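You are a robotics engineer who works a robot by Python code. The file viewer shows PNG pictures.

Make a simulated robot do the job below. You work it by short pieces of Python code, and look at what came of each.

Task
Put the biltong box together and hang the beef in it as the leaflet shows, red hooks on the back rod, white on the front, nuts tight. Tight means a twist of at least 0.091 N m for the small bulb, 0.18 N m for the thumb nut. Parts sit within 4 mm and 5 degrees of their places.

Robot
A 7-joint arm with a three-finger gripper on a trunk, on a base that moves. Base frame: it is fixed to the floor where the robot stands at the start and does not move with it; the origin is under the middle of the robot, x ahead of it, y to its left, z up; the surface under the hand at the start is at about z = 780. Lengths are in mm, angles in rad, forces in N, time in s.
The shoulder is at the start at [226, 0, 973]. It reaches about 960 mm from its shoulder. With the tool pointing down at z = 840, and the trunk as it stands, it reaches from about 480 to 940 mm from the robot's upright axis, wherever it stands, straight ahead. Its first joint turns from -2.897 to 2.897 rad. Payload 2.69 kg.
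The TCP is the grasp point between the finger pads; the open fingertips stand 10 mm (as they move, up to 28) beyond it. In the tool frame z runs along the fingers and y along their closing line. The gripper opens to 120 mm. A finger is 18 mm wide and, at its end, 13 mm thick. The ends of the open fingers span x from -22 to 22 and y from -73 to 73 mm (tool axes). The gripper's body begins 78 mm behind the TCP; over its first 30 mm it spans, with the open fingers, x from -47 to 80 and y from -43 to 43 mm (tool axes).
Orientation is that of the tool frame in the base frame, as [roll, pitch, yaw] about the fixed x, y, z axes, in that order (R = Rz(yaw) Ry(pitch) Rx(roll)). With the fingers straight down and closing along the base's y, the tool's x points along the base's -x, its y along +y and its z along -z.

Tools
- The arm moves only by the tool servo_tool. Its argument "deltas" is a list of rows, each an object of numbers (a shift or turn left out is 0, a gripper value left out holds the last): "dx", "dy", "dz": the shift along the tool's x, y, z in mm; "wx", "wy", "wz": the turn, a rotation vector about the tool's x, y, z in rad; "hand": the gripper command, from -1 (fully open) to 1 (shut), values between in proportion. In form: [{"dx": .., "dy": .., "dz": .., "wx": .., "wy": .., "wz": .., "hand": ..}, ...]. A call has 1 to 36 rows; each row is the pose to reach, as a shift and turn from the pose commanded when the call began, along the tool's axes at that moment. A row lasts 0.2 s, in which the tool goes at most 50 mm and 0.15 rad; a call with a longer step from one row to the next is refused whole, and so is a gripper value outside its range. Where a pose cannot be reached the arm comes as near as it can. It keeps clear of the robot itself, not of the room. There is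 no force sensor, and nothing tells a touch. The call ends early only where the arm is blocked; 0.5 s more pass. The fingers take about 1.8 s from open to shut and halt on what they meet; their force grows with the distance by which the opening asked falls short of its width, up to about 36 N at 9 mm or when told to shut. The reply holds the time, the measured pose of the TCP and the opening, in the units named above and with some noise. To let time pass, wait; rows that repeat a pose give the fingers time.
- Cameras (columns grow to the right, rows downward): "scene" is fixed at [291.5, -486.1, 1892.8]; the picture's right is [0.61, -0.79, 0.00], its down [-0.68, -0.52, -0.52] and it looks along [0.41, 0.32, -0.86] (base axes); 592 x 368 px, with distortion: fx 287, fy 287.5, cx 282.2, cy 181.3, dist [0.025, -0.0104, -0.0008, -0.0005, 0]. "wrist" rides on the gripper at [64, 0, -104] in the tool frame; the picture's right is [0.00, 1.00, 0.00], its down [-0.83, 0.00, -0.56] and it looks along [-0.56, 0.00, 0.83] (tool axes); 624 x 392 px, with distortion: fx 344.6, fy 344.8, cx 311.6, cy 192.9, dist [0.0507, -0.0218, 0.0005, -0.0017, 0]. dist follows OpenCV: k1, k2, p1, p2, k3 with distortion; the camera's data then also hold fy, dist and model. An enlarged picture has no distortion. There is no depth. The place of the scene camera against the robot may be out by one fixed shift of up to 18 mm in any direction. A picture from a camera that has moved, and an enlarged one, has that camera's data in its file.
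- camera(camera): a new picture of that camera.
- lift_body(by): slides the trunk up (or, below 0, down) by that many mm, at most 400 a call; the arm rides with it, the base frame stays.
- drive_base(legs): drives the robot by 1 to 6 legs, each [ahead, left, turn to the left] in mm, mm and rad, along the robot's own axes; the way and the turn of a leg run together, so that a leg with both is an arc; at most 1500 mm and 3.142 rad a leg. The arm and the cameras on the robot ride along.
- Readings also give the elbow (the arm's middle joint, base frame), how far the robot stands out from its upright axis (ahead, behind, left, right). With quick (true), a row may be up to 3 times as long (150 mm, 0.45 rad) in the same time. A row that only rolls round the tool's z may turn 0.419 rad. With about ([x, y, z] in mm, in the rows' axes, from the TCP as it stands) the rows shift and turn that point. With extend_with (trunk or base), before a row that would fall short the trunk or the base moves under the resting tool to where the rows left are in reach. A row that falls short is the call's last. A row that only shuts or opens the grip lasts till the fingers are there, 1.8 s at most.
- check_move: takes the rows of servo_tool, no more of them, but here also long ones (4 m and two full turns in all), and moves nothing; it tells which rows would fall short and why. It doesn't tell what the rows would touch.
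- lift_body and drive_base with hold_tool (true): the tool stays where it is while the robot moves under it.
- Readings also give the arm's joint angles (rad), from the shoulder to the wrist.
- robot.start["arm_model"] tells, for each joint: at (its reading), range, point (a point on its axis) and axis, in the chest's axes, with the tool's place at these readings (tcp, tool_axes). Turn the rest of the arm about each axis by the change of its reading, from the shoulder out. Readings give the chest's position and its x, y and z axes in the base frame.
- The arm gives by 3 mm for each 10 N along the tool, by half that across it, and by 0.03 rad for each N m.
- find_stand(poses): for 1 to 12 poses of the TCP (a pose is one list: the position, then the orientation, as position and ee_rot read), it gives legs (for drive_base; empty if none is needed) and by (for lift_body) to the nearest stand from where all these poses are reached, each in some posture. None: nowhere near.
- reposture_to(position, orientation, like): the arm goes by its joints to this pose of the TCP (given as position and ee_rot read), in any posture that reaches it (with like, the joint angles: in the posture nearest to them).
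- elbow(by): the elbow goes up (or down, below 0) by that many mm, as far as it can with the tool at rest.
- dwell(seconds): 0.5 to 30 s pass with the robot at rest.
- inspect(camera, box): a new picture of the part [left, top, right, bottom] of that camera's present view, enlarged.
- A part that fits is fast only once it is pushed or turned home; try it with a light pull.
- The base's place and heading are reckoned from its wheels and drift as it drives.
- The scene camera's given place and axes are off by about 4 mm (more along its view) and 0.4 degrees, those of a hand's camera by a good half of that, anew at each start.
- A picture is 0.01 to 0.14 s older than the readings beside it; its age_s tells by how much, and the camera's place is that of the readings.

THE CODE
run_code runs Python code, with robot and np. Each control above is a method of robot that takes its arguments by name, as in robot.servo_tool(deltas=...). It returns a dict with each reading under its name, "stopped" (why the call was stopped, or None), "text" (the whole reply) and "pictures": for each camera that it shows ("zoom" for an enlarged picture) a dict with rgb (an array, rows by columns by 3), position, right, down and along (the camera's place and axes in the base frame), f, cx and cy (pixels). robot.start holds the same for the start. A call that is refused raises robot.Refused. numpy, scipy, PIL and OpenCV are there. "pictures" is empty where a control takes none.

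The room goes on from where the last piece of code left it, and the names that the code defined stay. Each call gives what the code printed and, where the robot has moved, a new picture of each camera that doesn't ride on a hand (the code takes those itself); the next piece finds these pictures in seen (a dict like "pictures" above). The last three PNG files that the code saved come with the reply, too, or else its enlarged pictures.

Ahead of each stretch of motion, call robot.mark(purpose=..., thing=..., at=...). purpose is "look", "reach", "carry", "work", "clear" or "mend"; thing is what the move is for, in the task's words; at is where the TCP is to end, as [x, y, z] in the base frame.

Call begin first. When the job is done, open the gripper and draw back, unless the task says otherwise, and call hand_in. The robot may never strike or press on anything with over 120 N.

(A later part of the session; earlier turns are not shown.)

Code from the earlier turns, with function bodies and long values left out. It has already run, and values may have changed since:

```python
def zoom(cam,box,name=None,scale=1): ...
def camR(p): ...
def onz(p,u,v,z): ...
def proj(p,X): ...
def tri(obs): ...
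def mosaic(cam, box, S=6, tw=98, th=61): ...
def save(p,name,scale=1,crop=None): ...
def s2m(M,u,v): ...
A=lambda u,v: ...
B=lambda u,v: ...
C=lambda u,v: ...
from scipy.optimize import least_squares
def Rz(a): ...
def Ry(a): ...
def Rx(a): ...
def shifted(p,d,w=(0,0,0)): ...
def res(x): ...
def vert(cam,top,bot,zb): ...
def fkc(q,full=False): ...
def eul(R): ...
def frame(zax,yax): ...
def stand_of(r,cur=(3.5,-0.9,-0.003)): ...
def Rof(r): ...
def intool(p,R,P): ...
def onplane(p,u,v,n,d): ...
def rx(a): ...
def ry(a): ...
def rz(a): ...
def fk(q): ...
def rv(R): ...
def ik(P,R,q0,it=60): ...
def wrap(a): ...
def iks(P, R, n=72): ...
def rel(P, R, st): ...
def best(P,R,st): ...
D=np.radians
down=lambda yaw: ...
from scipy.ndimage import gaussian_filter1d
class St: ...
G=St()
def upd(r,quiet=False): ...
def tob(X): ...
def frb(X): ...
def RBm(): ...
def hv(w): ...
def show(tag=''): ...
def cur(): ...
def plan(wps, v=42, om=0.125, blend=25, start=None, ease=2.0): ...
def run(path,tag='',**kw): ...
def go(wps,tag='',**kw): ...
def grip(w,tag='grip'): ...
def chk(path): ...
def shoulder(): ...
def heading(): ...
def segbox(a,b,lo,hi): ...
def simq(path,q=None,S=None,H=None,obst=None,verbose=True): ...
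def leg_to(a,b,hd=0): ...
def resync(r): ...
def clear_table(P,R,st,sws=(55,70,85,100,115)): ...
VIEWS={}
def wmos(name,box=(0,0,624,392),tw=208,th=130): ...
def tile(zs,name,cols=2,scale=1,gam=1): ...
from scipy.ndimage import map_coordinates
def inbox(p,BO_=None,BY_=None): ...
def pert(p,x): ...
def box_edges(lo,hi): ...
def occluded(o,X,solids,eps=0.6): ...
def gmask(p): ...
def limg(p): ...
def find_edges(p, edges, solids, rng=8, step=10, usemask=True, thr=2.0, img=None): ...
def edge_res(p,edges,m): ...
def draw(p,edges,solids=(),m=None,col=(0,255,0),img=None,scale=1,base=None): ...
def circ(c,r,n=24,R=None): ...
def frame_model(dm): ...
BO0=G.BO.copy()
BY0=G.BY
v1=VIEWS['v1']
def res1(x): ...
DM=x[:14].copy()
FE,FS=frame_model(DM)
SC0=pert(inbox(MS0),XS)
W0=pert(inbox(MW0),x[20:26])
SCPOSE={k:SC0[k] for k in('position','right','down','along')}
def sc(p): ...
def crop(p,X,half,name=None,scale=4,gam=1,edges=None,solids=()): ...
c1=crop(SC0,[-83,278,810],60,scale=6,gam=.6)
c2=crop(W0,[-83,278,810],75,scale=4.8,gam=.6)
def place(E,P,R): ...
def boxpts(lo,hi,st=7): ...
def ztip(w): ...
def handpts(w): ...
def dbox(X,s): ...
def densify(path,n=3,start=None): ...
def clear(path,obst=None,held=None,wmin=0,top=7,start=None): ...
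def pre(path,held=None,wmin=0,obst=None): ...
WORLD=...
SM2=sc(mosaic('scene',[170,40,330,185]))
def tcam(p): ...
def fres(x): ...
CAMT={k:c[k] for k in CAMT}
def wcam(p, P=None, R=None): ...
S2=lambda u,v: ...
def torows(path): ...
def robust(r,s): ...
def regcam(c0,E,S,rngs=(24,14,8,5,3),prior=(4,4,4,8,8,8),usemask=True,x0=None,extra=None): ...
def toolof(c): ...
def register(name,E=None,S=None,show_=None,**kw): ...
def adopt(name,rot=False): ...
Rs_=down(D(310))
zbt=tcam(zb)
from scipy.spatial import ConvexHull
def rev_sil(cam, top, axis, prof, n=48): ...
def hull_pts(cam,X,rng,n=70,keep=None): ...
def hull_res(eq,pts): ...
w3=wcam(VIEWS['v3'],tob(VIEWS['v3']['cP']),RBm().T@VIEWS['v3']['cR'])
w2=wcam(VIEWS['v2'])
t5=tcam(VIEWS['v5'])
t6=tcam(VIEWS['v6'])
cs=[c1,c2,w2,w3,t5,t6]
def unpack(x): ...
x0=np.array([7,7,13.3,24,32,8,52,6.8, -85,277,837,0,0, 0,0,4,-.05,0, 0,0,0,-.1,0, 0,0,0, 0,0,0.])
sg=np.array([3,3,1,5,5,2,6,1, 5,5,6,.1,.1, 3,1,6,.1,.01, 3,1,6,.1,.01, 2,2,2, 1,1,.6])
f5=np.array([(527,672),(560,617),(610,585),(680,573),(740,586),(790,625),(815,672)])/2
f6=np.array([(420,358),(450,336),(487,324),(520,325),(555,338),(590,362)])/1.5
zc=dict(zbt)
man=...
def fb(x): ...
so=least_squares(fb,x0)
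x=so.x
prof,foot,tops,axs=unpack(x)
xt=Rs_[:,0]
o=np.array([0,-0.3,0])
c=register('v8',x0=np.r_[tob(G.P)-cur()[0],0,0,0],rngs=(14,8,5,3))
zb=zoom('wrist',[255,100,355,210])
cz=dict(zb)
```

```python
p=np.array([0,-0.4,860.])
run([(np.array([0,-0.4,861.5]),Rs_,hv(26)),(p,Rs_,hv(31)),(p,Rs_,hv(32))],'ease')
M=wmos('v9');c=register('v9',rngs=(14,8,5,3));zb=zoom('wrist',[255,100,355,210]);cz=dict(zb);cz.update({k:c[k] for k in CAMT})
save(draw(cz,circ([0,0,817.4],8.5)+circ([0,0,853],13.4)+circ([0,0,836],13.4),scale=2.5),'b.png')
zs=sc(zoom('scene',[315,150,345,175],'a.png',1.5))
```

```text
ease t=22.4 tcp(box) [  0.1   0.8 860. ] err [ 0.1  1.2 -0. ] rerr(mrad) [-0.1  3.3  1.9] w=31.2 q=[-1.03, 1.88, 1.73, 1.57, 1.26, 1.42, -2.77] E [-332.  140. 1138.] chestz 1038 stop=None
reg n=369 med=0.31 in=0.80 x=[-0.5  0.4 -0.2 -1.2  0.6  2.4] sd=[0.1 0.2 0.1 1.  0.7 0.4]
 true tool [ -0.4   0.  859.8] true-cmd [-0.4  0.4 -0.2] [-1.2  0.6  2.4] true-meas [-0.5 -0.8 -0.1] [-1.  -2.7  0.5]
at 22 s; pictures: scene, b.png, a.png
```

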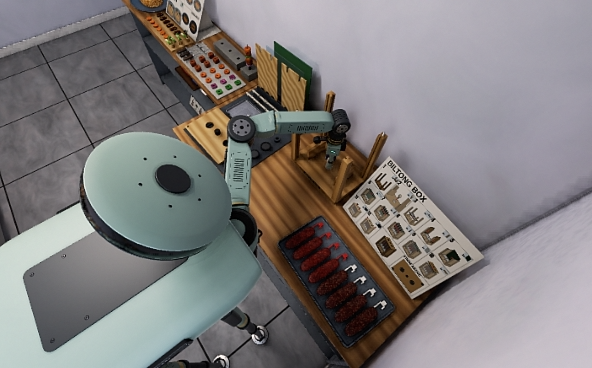

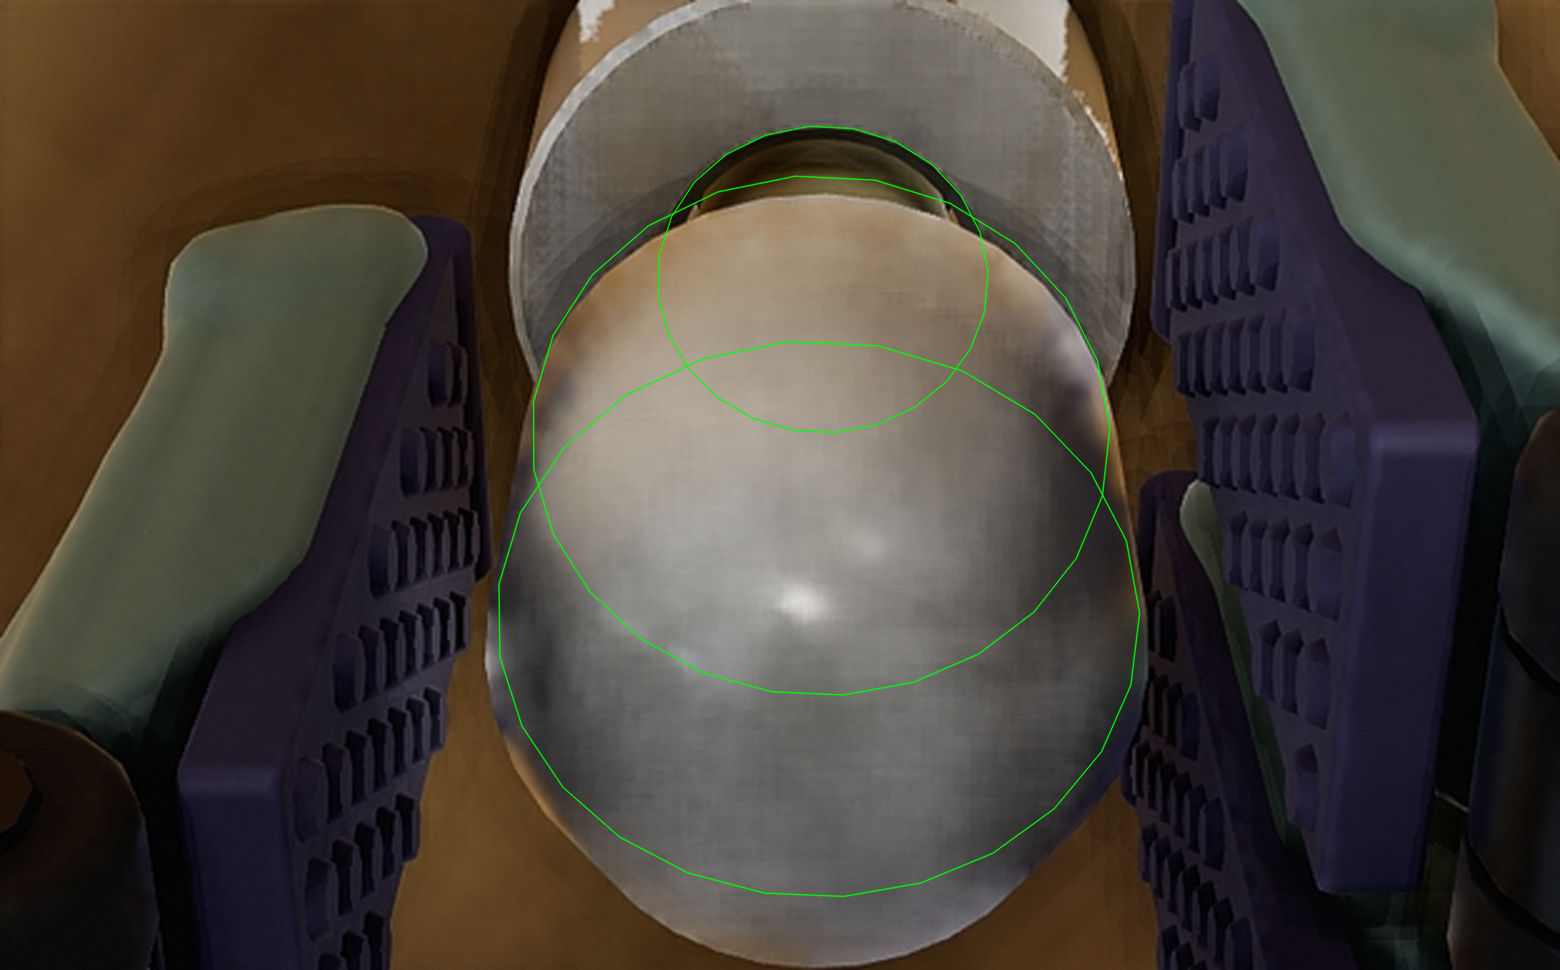

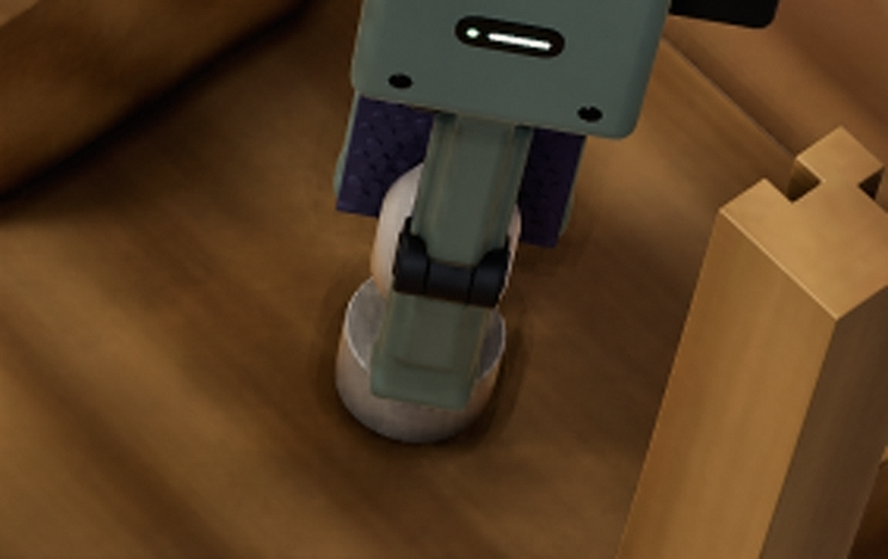

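```python
def roll_rows(p,y0,y1,h,step=0.40):
    L=abs(y1-y0);n=int(np.ceil(L/step))+1;w=np.ones(n);w[0]=w[-1]=0.5;s=np.cumsum(w)/w.sum()
    return [(np.array(p,float),down(y0+(y1-y0)*t),h) for t in s]
robot.mark(purpose='work',thing='small bulb',at=[float(v) for v in frb([0,0,857])])
p=np.array([0.3,-0.4,860.]);hg=hv(24)
p2=p-[0,0,2.5]
pth=[(p,Rs_,hg)]*2+[(p2,Rs_,hg)]+roll_rows(p2,D(310),D(-10),hg)
run(pth,'stroke1')
def bulbview(name):
    M=wmos(name);c=register(name,x0=np.r_[tob(G.P)-cur()[0],0,0,0],rngs=(14,8,5,3));zb=zoom('wrist',[255,100,355,210]);cz=dict(zb);cz.update({k:c[k] for k in CAMT})
    save(draw(cz,circ([0,0,817.4],8.5)+circ([0,0,853],13.4)+circ([0,0,836],13.4),scale=2),'b.png')
    zs=sc(zoom('scene',[315,150,345,175],'a.png',1.5))
bulbview('v10')
```

```text
stroke1 t=26.7 tcp(box) [  0.9  -0.4 856.9] err [ 0.6  0.  -0.6] rerr(mrad) [ 4.9  1.2 -3.3] w=25.7 q=[-1.04, 1.65, 1.5, 1.58, 1.49, 1.64, 2.78] E [-326.  154. 1067.] chestz 1036 stop=None
reg n=499 med=0.47 in=0.77 x=[-0.5  0.1 -0.2  4.3  3.4 -4.9] sd=[0.1 0.2 0.1 0.9 0.7 0.4]
 true tool [ -0.6  -0.1 857. ] true-cmd [-0.9  0.3 -0.5] [ 4.3  3.4 -4.9] true-meas [-1.5  0.3  0.2] [-0.6  2.2 -1.6]
at 27 s; pictures: scene, b.png, a.png
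```

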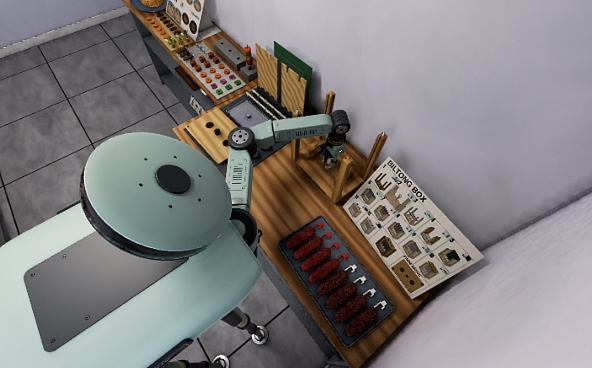

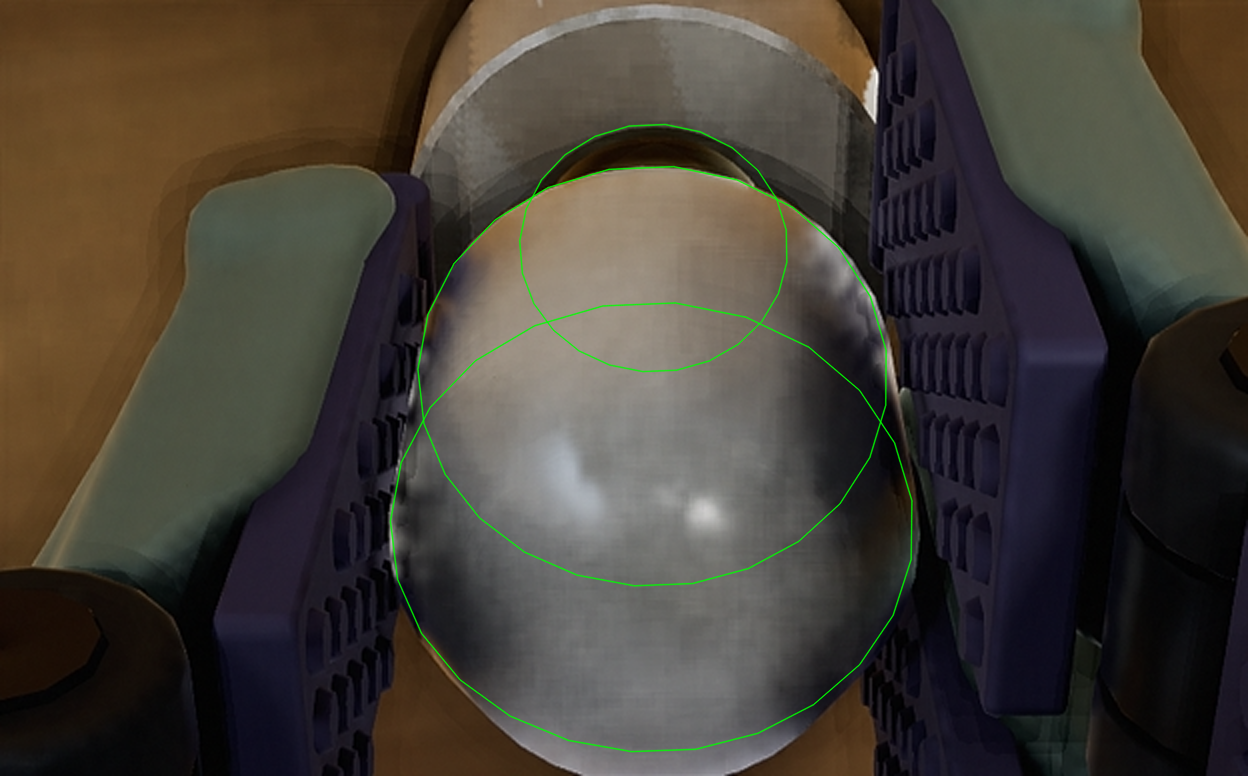

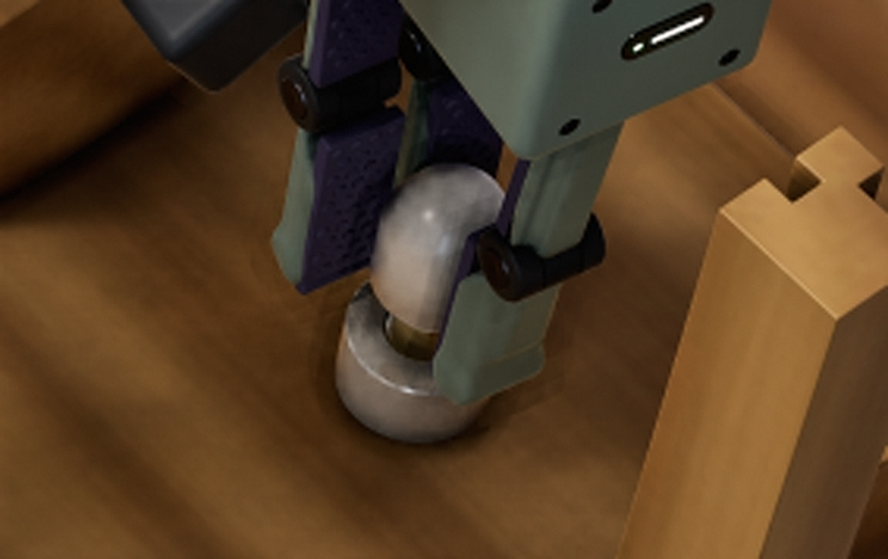

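```python
def stroke(c_,z0,feed,wopen,wgrip,y0,y1,tag,step=0.40):
    p,R=cur();ycur=G.yaw;ho=hv(wopen);hg=hv(wgrip);p1=np.array([c_[0],c_[1],z0]);p2=p1-[0,0,feed]
    back=[(p,R,ho),(p1,R,ho)]+roll_rows(p1,ycur,y0,ho)
    fwd=[(p1,down(y0),hg)]*2+[(p2,down(y0),hg)]+roll_rows(p2,y0,y1,hg,step)
    ok=run(back+fwd,tag) if len(back+fwd)<=36 else (run(back,tag+' back') and run(fwd,tag))
    G.yaw=y1;return ok
G.yaw=D(-10)
stroke([0.6,-0.4],857.5,2.3,33,24,D(305),D(-13),'stroke2')
bulbview('v11')
```

```text
stroke2 t=35.0 tcp(box) [  0.2   0.2 855. ] err [-0.4  0.6 -0.2] rerr(mrad) [ 2.2  6.7 -1.9] w=25.9 q=[-1.04, 1.66, 1.51, 1.57, 1.48, 1.64, 2.83] E [-323.  153. 1065.] chestz 1035 stop=None
reg n=447 med=0.47 in=0.79 x=[-0.5  0.1  0.3  2.8  5.6 -2.4] sd=[0.1 0.2 0.1 0.9 0.7 0.4]
 true tool [ -0.5  -0.1 855.1] true-cmd [-1.1  0.3 -0.1] [ 2.8  5.6 -2.4] true-meas [-0.8 -0.3  0.1] [ 0.6 -1.1 -0.5]
at 35 s; pictures: scene, b.png, a.png
```

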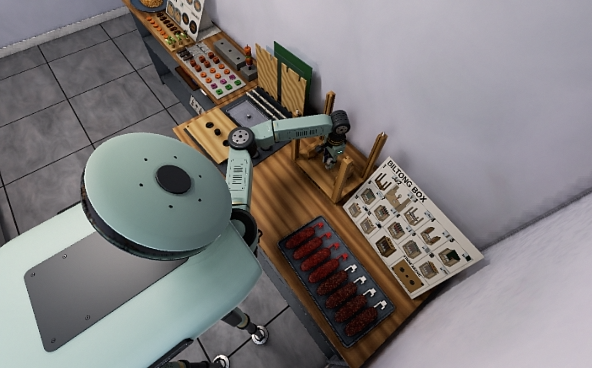

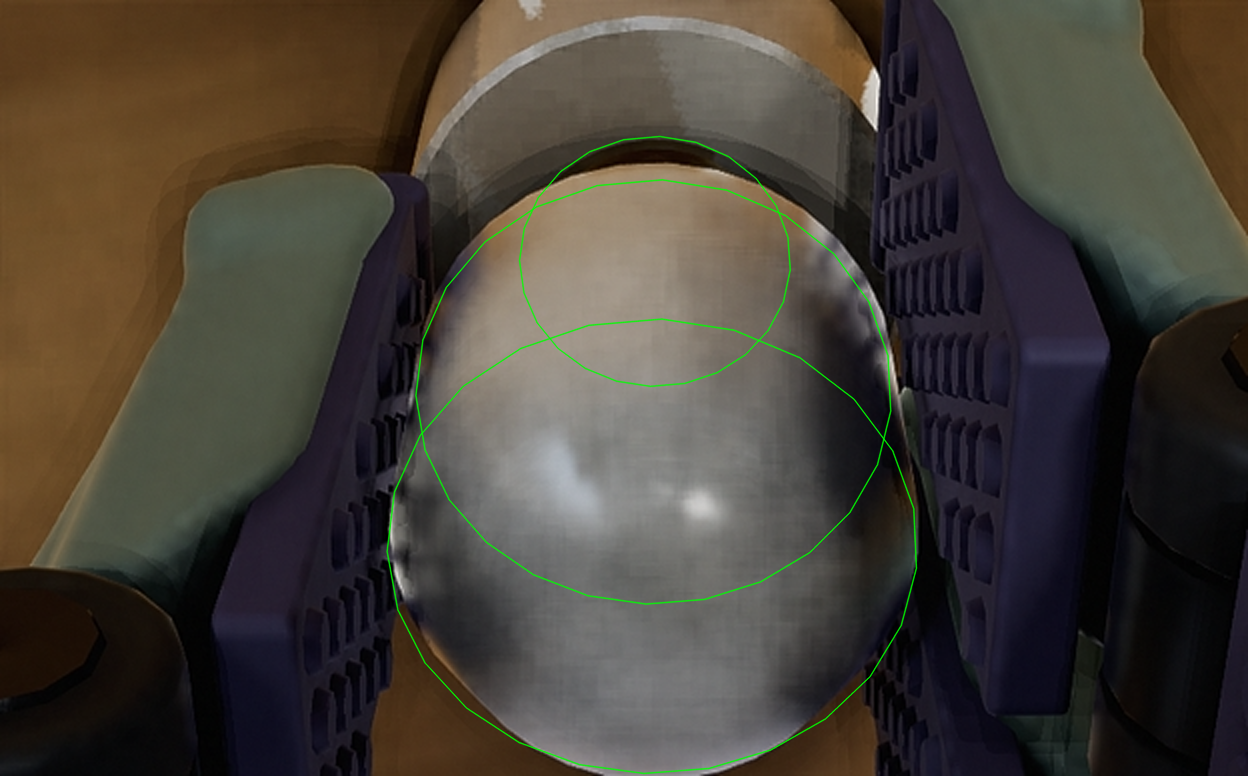

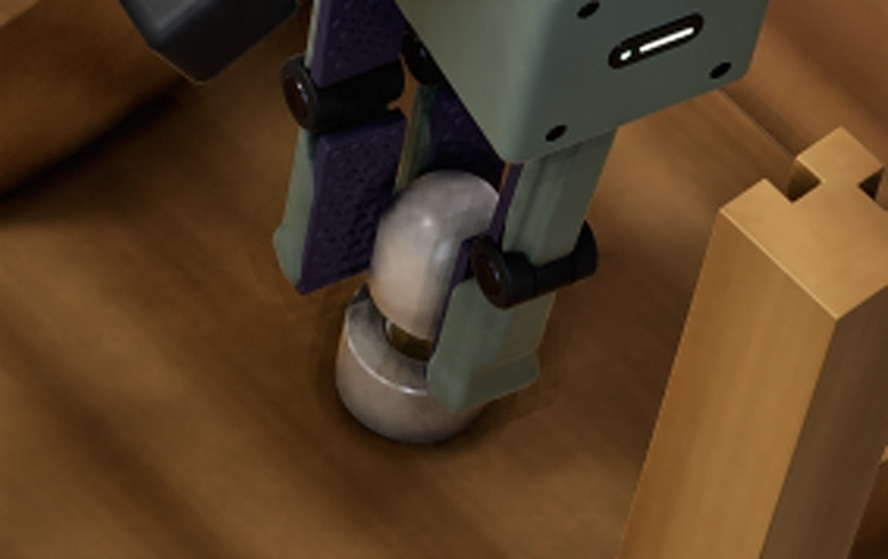

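```python
def bulbtop():
    z=sc(zoom('scene',[322,152,338,168]));I=limg(z);u,v=proj(z,[0,0,850])[0];u2,v2=proj(z,[0,0,875])[0]
    zs_=np.arange(855,900,.05);uv=proj(z,np.stack([0*zs_,0*zs_,zs_],1));pr=map_coordinates(I[...,1],[uv[:,1],uv[:,0]],order=1)
    return zs_[np.argmin(np.gradient(gaussian_filter1d(pr,6)))]
print('top',bulbtop())
stroke([0.6,-0.4],855.5,2.3,33,24,D(305),D(-13),'stroke3')
bulbview('v12');print('top',bulbtop())
```

```text
top 869.7999999999865
stroke3 t=43.2 tcp(box) [  0.6   0.5 854.3] err [-0.   0.9  1.1] rerr(mrad) [ 6.4  2.6 -4.9] w=25.9 q=[-1.03, 1.66, 1.5, 1.57, 1.49, 1.64, 2.83] E [-324.  154. 1061.] chestz 1033 stop=None
reg n=429 med=0.39 in=0.80 x=[ 0.2 -0.3  0.1  4.3  1.9 -3.1] sd=[0.1 0.2 0.1 0.8 0.8 0.4]
 true tool [  0.6  -0.4 853.1] true-cmd [-0.  -0.  -0.1] [ 4.3  1.9 -3.1] true-meas [ 0.  -1.  -1.1] [-2.1 -0.7  1.8]
top 868.199999999988
at 43 s; pictures: scene, b.png, a.png
```

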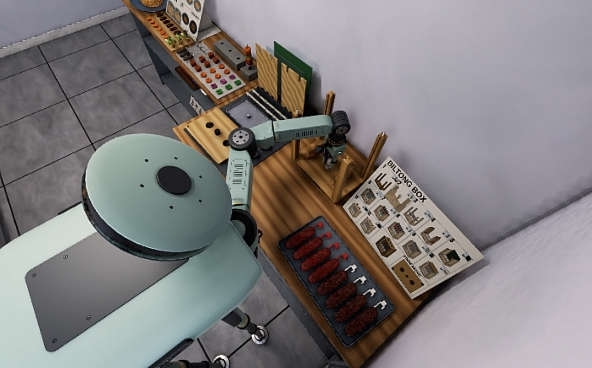

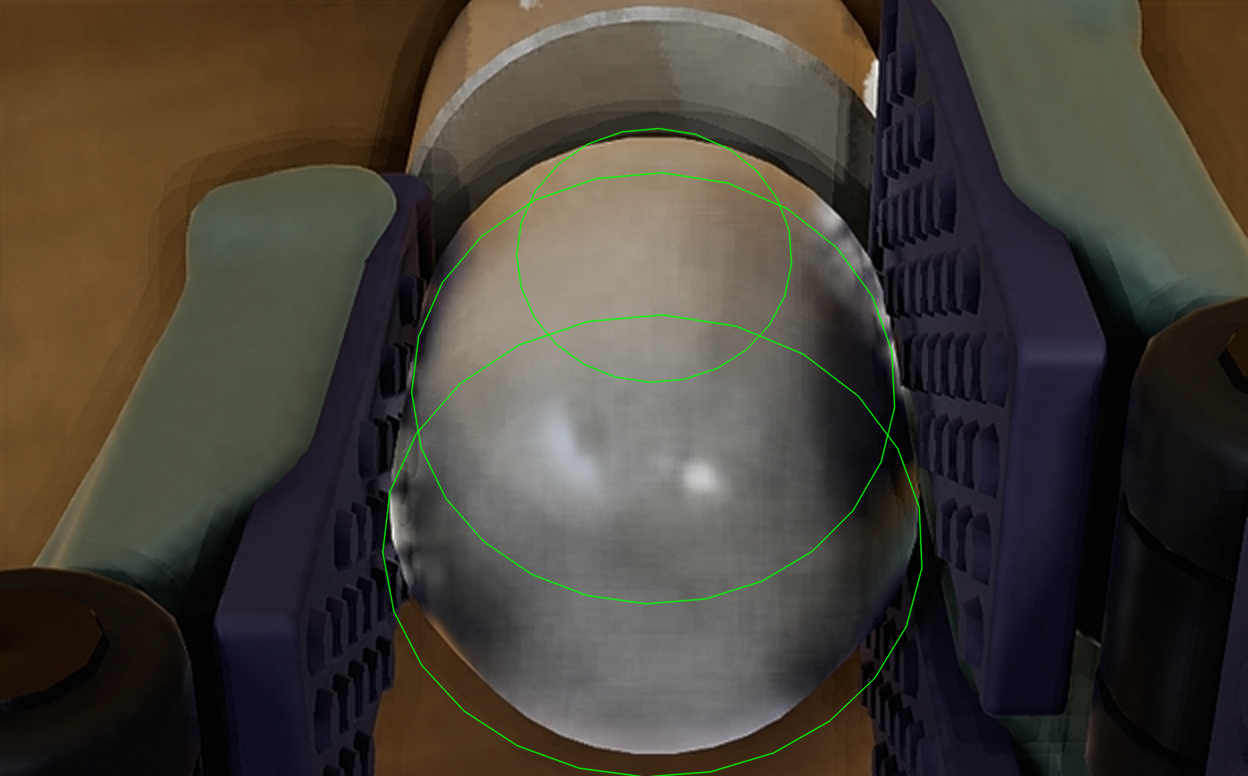

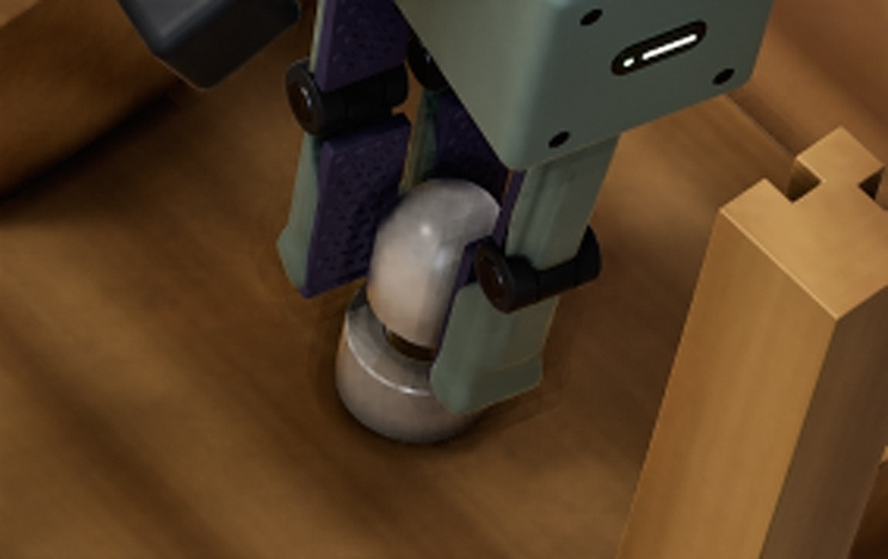

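```python
stroke([0.5,-0.3],853.5,2.0,33,24,D(305),D(-13),'stroke4')
bulbview('v13');print('top',bulbtop())
```

```text
stroke4 t=51.4 tcp(box) [  0.3  -0.2 852.5] err [-0.2  0.1  1. ] rerr(mrad) [ 2.7  4.5 -2.9] w=25.9 q=[-1.04, 1.65, 1.5, 1.57, 1.5, 1.64, 2.83] E [-328.  153. 1059.] chestz 1035 stop=None
reg n=438 med=0.47 in=0.76 x=[-0.6  0.1  0.9  2.5  4.1 -2.2] sd=[0.1 0.2 0.1 0.9 0.8 0.5]
 true tool [ -0.5  -0.1 852.1] true-cmd [-1.   0.2  0.6] [ 2.5  4.1 -2.2] true-meas [-0.9  0.1 -0.4] [-0.2 -0.4  0.7]
top 867.099999999989
at 51 s; pictures: scene, b.png, a.png
```

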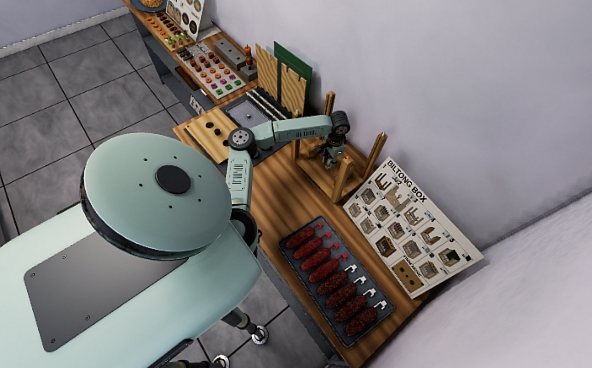

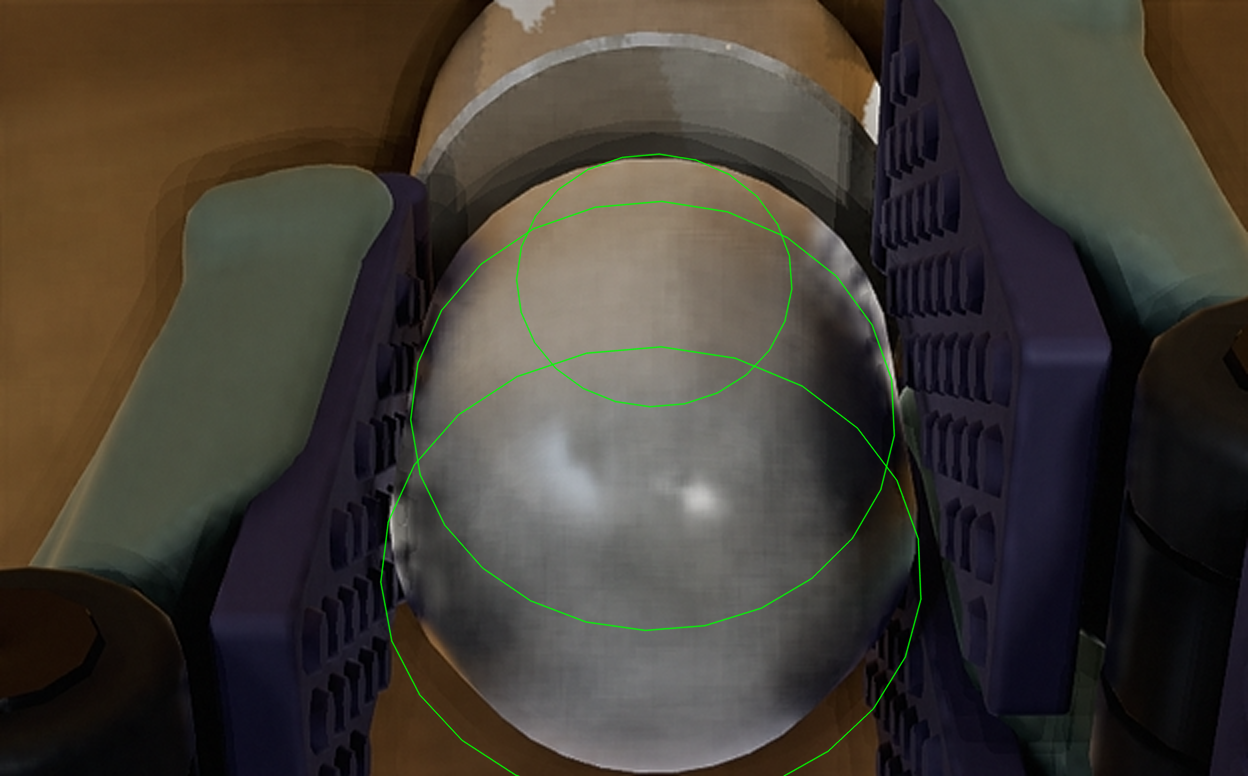

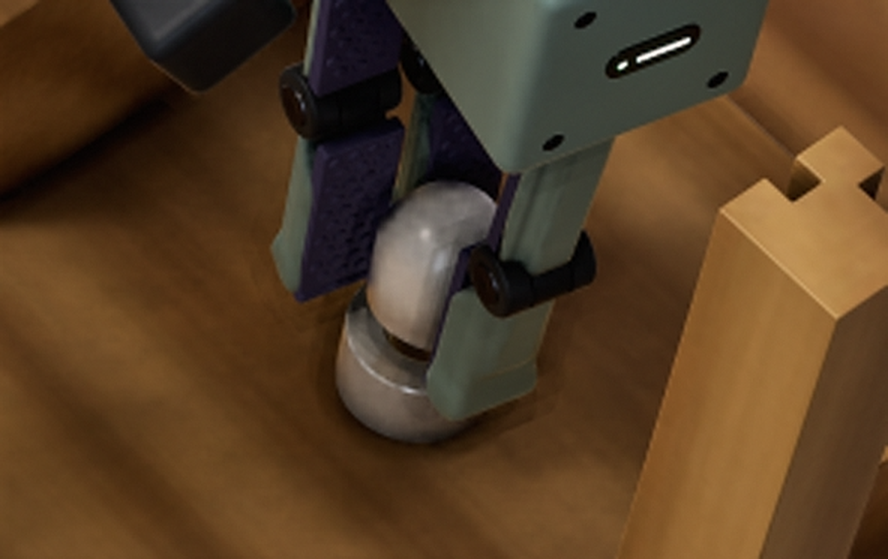

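```python
stroke([0.5,-0.3],852.0,0.3,33,21,D(170),D(90),'snug',step=0.2)
bulbview('v14');print('top',bulbtop())
def bulbz(name):
    V=VIEWS[name];c=V['cam'];I=limg(c);R=V['tR'];xt=R[:,0];out=[]
    for sgn,rr,zr in((1,13.4,(826,842)),(-1,13.4,(842,862))):
        zs_=np.arange(*zr,.02);X=np.outer(np.ones_like(zs_),sgn*rr*xt);X[:,2]=zs_;uv=proj(c,X)
        pr=np.stack([map_coordinates(I[...,k],[uv[:,1],uv[:,0]],order=1) for k in range(3)],1);g=np.linalg.norm(np.gradient(gaussian_filter1d(pr,8,axis=0),axis=0),axis=1);out.append(round(zs_[np.argmax(g)],2))
    return out
for k in range(9,15): print(k,bulbz('v%d'%k))
```

```text
snug t=57.3 tcp(box) [  0.8  -1.5 853.1] err [ 0.3 -1.2  1.4] rerr(mrad) [2.  3.6 2.6] w=26.4 q=[-1.04, 1.69, 1.54, 1.57, 1.46, 1.61, 1.03] E [-327.  155. 1072.] chestz 1033 stop=None
reg n=218 med=0.20 in=0.76 x=[ 1.6 -1.7  0.5  4.8  7.7  6.2] sd=[0.2 0.2 0.1 1.2 0.9 0.7]
 true tool [  0.9  -1.5 852.5] true-cmd [ 0.4 -1.2  0.8] [4.8 7.7 6.2] true-meas [ 0.1 -0.1 -0.6] [2.8 4.1 3.6]
top 870.0999999999863
9 [np.float64(830.14), np.float64(858.24)]
10 [np.float64(836.02), np.float64(856.14)]
11 [np.float64(833.62), np.float64(853.64)]
12 [np.float64(830.98), np.float64(850.92)]
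13 [np.float64(830.1), np.float64(850.04)]
14 [np.float64(830.7), np.float64(850.38)]
at 57 s; pictures: scene, b.png, a.png
```

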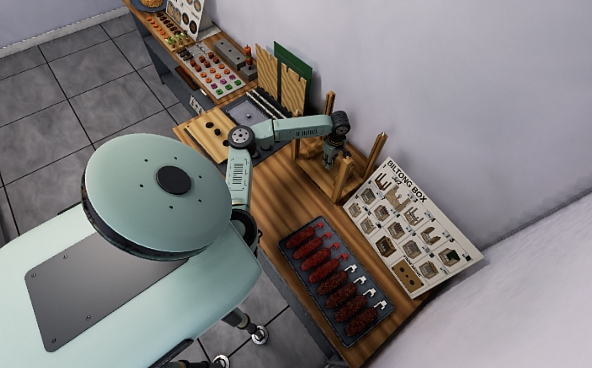

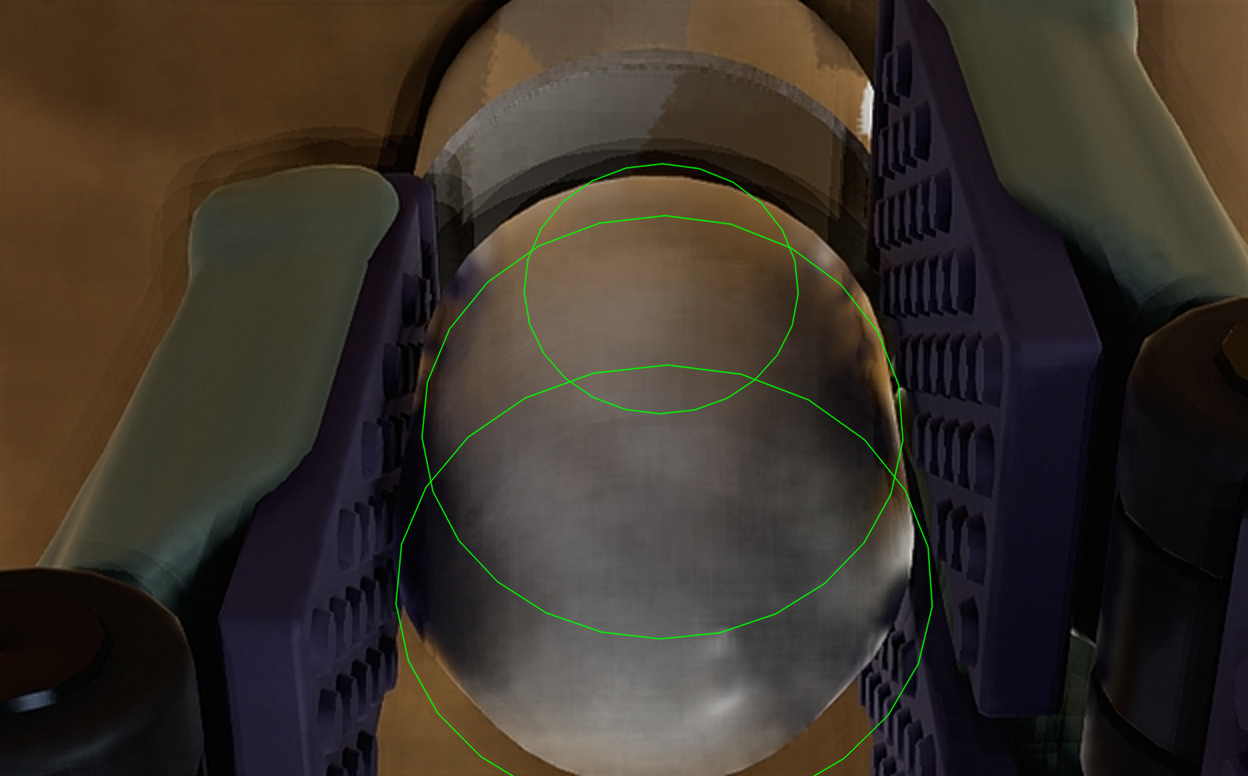

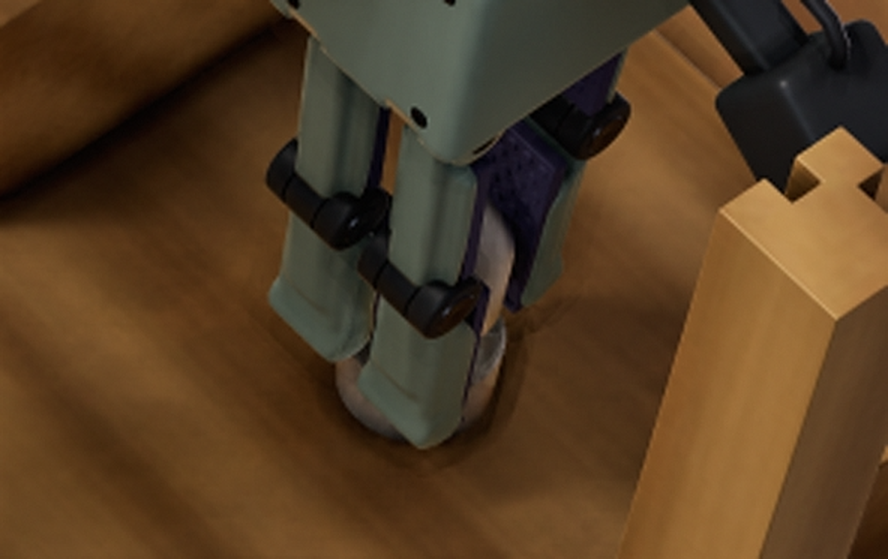

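```python
w2=wcam(VIEWS['v2']);w3=wcam(VIEWS['v3'])
for k,(s_,w_) in {'knob':(A(624,764),(1119,902)),'lidhole':(A(627,1009),(1483,440)),'vent1':(A(779,1049),(1284,152)),'rod1':(A(910,834),(683,582))}.items():
    X,e=tri([(SC0,*s_),(w2,*w_)]);print(k,X,np.array(e))
c1=crop(SC0,[-108,485,795],(160,125),'a.png',4.5,.8)
c2=crop(w2,[-108,485,795],(340,220),'b.png',2.2,.8)
```

```text
knob [-107.2  491.6  800.3] [1.5 1.5]
lidhole [-202.9  346.2  796.3] [1.3 1.3]
vent1 [-155.2  272.7  799.5] [1.3 1.3]
rod1 [ -9.5 350.3 800.5] [1.3 1.3]
at 57 s; pictures: a.png, b.png
```

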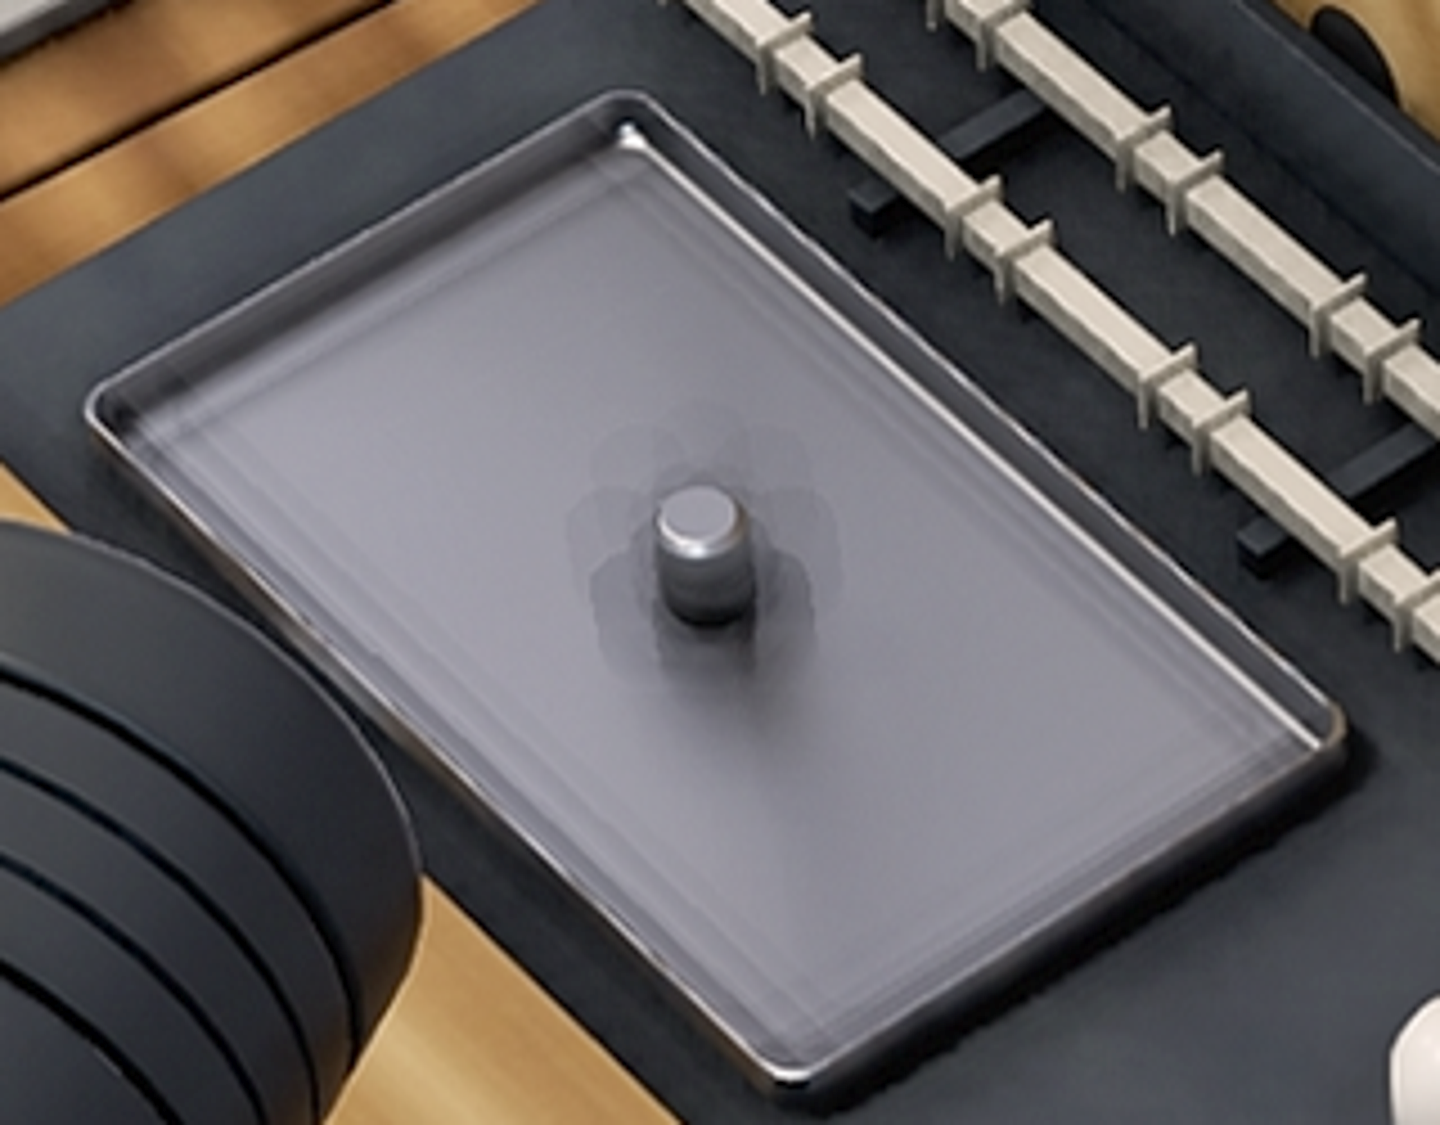

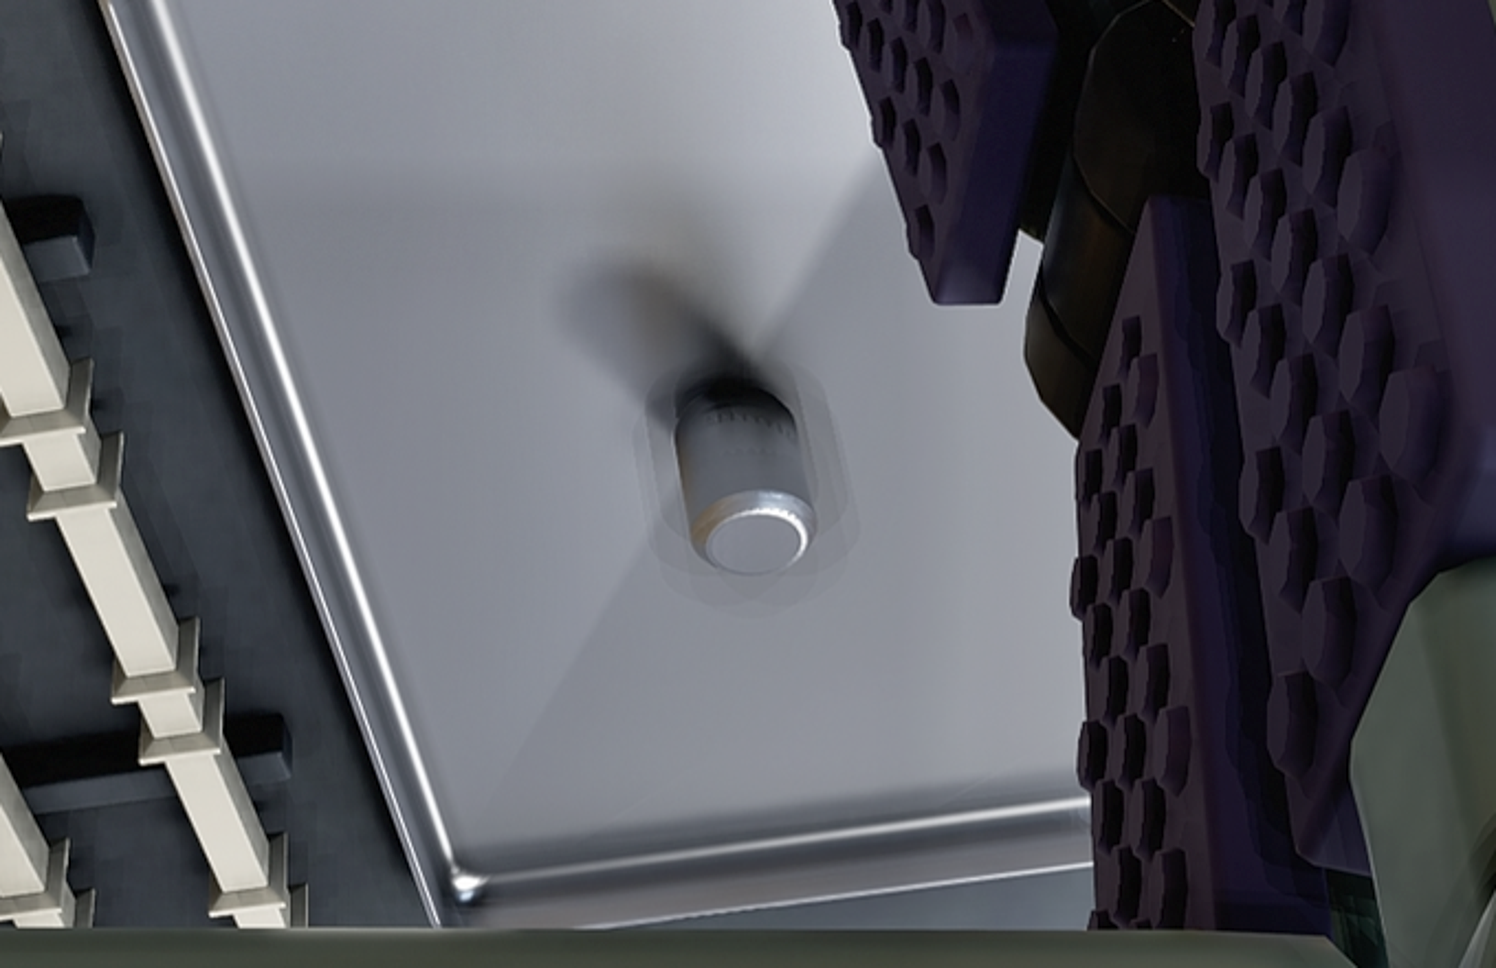

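```python
VIEWS['v1']['cam']=regcam(pert(inbox(v1,BO0,BY0),[0.3,-.3,0,1.7,-3,3.7]),FE,FS,rngs=(5,3),prior=(9,9,9,30,30,30))[0]
CAM0=dict(CAMT)
def handeye(groups,verbose=True):
    ng=len(groups)
    def f(x):
        ct=pert(CAM0,x[:6]);cr=pert(CAM0,x[6:12]);k=1+x[12]/1000;r=[]
        for gi,(names,bo,by) in enumerate(groups):
            BO_=bo+x[13+4*gi:16+4*gi];RB_=rz(by+x[16+4*gi]/1000)
            for n in names:
                V=VIEWS[n];c=V['cam'];pc=BO_+RB_@((c['position']-[0,0,780])*k+[0,0,780]);Rc=RB_@camR(c).T
                Rt=Rc@camR(ct);Pt=pc-Rt@ct['position']
                r+=list((Pt-V['P'])/0.8)+list(rv(Rt@V['R'].T)*1000/1.8)
                r+=list((Pt+Rt@cr['position']-V['position'])/0.8)+list(rv(Rt@camR(cr).T@camR(V))*1000/1.8)
        return np.r_[r,x[:3]/0.8,x[3:6]/3,x[6:9]/4,x[9:12]/6,x[12]/8]
    so=least_squares(f,np.zeros(13+4*ng));sd=np.sqrt(np.diag(np.linalg.inv(so.jac.T@so.jac)))
    print('cam',so.x[:6],sd[:6],'rep',so.x[6:12],'scale %.1f+-%.1f'%(so.x[12],sd[12]),'\nbo',so.x[13:],sd[13:],'rms',so.fun[:-13].reshape(-1,12).std(0))
    return so.x
G1=(['v1']+['v%d'%i for i in range(5,15)],G.BO.copy(),G.BY)
xh=handeye([G1])
```

```text
reg n=755 med=0.22 in=0.94 x=[-0.   0.2  0.  -0.3 -0.1 -0.1] sd=[0.3 0.2 0.2 0.5 0.6 0.4]
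cam [-0.4 -0.5 -0.  -0.3 -1.2 -2.5] [0.3 0.3 0.8 0.5 0.5 1.8] rep [-1.3 -1.   0.2  0.3  1.7  1.4] scale -9.2+-1.4 
bo [ 0.3 -0.   2.1  2.5] [0.3 0.3 0.9 1.7] rms [0.7 0.8 0.5 0.6 0.9 0.9 0.5 0.7 0.8 0.7 0.8 0.7]
at 57 s; pictures: none, as the robot has not moved
```

```python
k=300/301.88;DM=DM*k;FE,FS=frame_model(DM);print(np.round(DM,2).tolist())
rs_=lambda X:(np.array(X)-[0,0,780])*k+[0,0,780]
for V in VIEWS.values():
    if 'cam' in V: V['cam']['position']=rs_(V['cam']['position'])
SCPOSE['position']=rs_(SCPOSE['position']);SC0.update(SCPOSE);SM2.update(SCPOSE);W0['position']=rs_(W0['position'])
import inspect as _i
xh=handeye([G1])
c=pert(CAM0,xh[:6]);CAMT={k_:c[k_] for k_ in CAMT};c=pert(CAM0,xh[6:12]);CAMR={k_:c[k_] for k_ in CAMT}
G.BO=G1[1]+xh[13:16];G.BY=G1[2]+xh[16]/1000
for n in ['v1','v5','v7','v9','v10','v11','v12','v13']:
    V=VIEWS[n];P,R=toolof(V['cam']);print(n,P-tob(V['cP']),rv(R@(RBm().T@V['cR']).T)*1000)
ZT=780+DM[4];print(ZT)
```

```text
[300.0, 199.74, 25.74, 18.73, 300.42, 6.46, 5.93, 37.15, 16.16, 7.6, 84.51, 11.22, 49.98, 84.61]
cam [-0.4 -0.5 -0.  -0.3 -1.2 -2.5] [0.3 0.3 0.8 0.5 0.5 1.8] rep [-1.3 -1.   0.2  0.3  1.7  1.4] scale -3.2+-1.4 
bo [ 0.3 -0.   2.2  2.5] [0.3 0.3 0.9 1.7] rms [0.7 0.8 0.5 0.6 0.9 0.9 0.5 0.7 0.8 0.7 0.8 0.7]
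v1 [ 0.  -0.7  1.7] [ 0.6 -0.6 -0.7]
v5 [0.5 0.4 0.8] [2.2 1.1 1.7]
v7 [0.6 0.8 1.6] [-4.  -1.2  1.5]
v9 [0.1 0.8 0.8] [-0.5  1.6  2.4]
v10 [-0.6  0.7  0.5] [ 4.2  4.6 -4.9]
v11 [-0.8  0.7  0.9] [ 2.8  6.8 -2.5]
v12 [0.3 0.4 0.9] [ 4.3  3.1 -3.1]
v13 [-0.7  0.6  1.6] [ 2.4  5.3 -2.3]
1080.4161408946525
at 57 s; pictures: none, as the robot has not moved
```

```python
G.cP=G.cP+RBm()@[0,0.5,0.8]
for nm,(sa_,sb_) in {'FL':(-1,1),'FR':(-1,-1),'BL':(1,1),'BR':(1,-1)}.items():
    A_=np.array([sa_*74.1,sb_*124.3,780]);B_=np.array([sa_*100,sb_*150,ZT]);WORLD[nm]=(np.minimum(A_,B_),np.maximum(A_,B_))
WORLD['bulb']=([-13,-13,800],[13,13,858])
p,R=cur()
Rt=rz(D(3))@rx(D(16))@down(D(90));print(Rt[:,2])
KN=np.array([-109,486,797.]);Pk=KN-Rt[:,2]*19
pth=[(p,R,hv(30))]+plan([(p+[0,0,45],R,40),([-195,20,915],R,45),([-205,260,900],rx(D(10))@down(D(92)),45),(Pk-Rt[:,2]*55,Rt,45)],blend=70)
pth=[pth[0]]+[(a,b,min(h,hv(38))) for a,b,h in pth[1:]]
r=pre(pth,wmin=27)
print(best(Pk,Rt,(*tob([*G.base[:2],0])[:2],0,1036)))
```

```text
[-0.   0.3 -1. ]
sim: rows 20 maxerr 0.1 0.000 forearm axis clear 70 FL row 0 margins [1.13, 0.41, 1.0, 0.43, 1.11, 0.29, 0.98] q [-1.29, 1.67, 1.57, 0.78, 1.75, 1.52, 2.02] E [-403.  198. 1065.]
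clear: ['fing/bulb -4.6@2', 'knuck/bulb 9.6@0', 'fing/base 23.3@0', 'fing/table 39.3@0', 'cam/FR 41.3@4', 'wrist/FL 52.6@10', 'body/FL 55.1@9']
check: every row is in reach
m=0.63 sw=-100 q=[-0.56, 1.52, -1.4, 0.69, 1.52, -1.38, -0.4] ok+ [[-170, -35], [35, 150]] ok- [[-180, -35], [35, 175]]
at 57 s; pictures: scene
```

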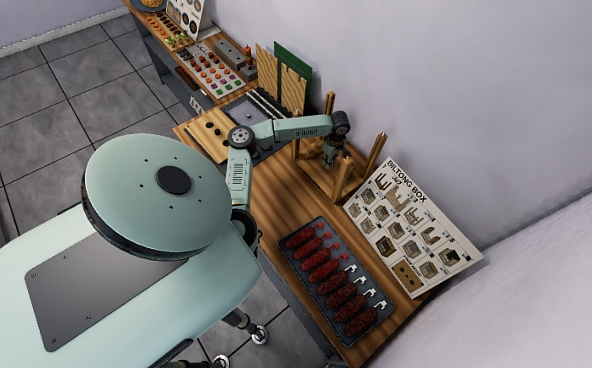

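```python
pth=plan([(p+[0,0,80],R,40),([-200,20,930],R,45),([-210,265,905],rx(D(10))@down(D(92)),45),(Pk-Rt[:,2]*55,Rt,45)],blend=50)
pth=[(p,R,hv(36))]+[(a,b,min(h,hv(38))) for a,b,h in pth]
r=pre(pth,wmin=36)
if 'every row' in r['text']:
    robot.mark(purpose='clear',thing='small bulb',at=[float(v) for v in frb(p+[0,0,80])])
    robot.mark(purpose='reach',thing='drip tray',at=[float(v) for v in frb(Pk)])
    run(pth,'above knob');M=wmos('v15');save(M,'a.png')
```

```text
sim: rows 21 maxerr 0.1 0.000 forearm axis clear 70 FL row 0 margins [1.12, 0.38, 1.01, 0.42, 1.1, 0.26, 0.98] q [-1.29, 1.67, 1.55, 0.78, 1.76, 1.53, 2.02] E [-403.  199. 1063.]
clear: ['fing/bulb 4.8@0', 'knuck/bulb 11.7@0', 'fing/base 23.6@0', 'fing/table 39.6@0', 'cam/FR 41.3@5', 'wrist/FL 59.5@11', 'body/FL 60.4@10']
check: every row is in reach
above knob t=62.6 tcp(box) [-107.2  463.7  868.6] err [ 0.8 -1.9  0.5] rerr(mrad) [ 0.8 -0.5  1.6] w=44.5 q=[-1.28, 1.69, 1.62, 0.78, 1.7, 1.5, 2.02] E [-404.  195. 1072.] chestz 1036 stop=None
at 63 s; pictures: scene, a.png
```

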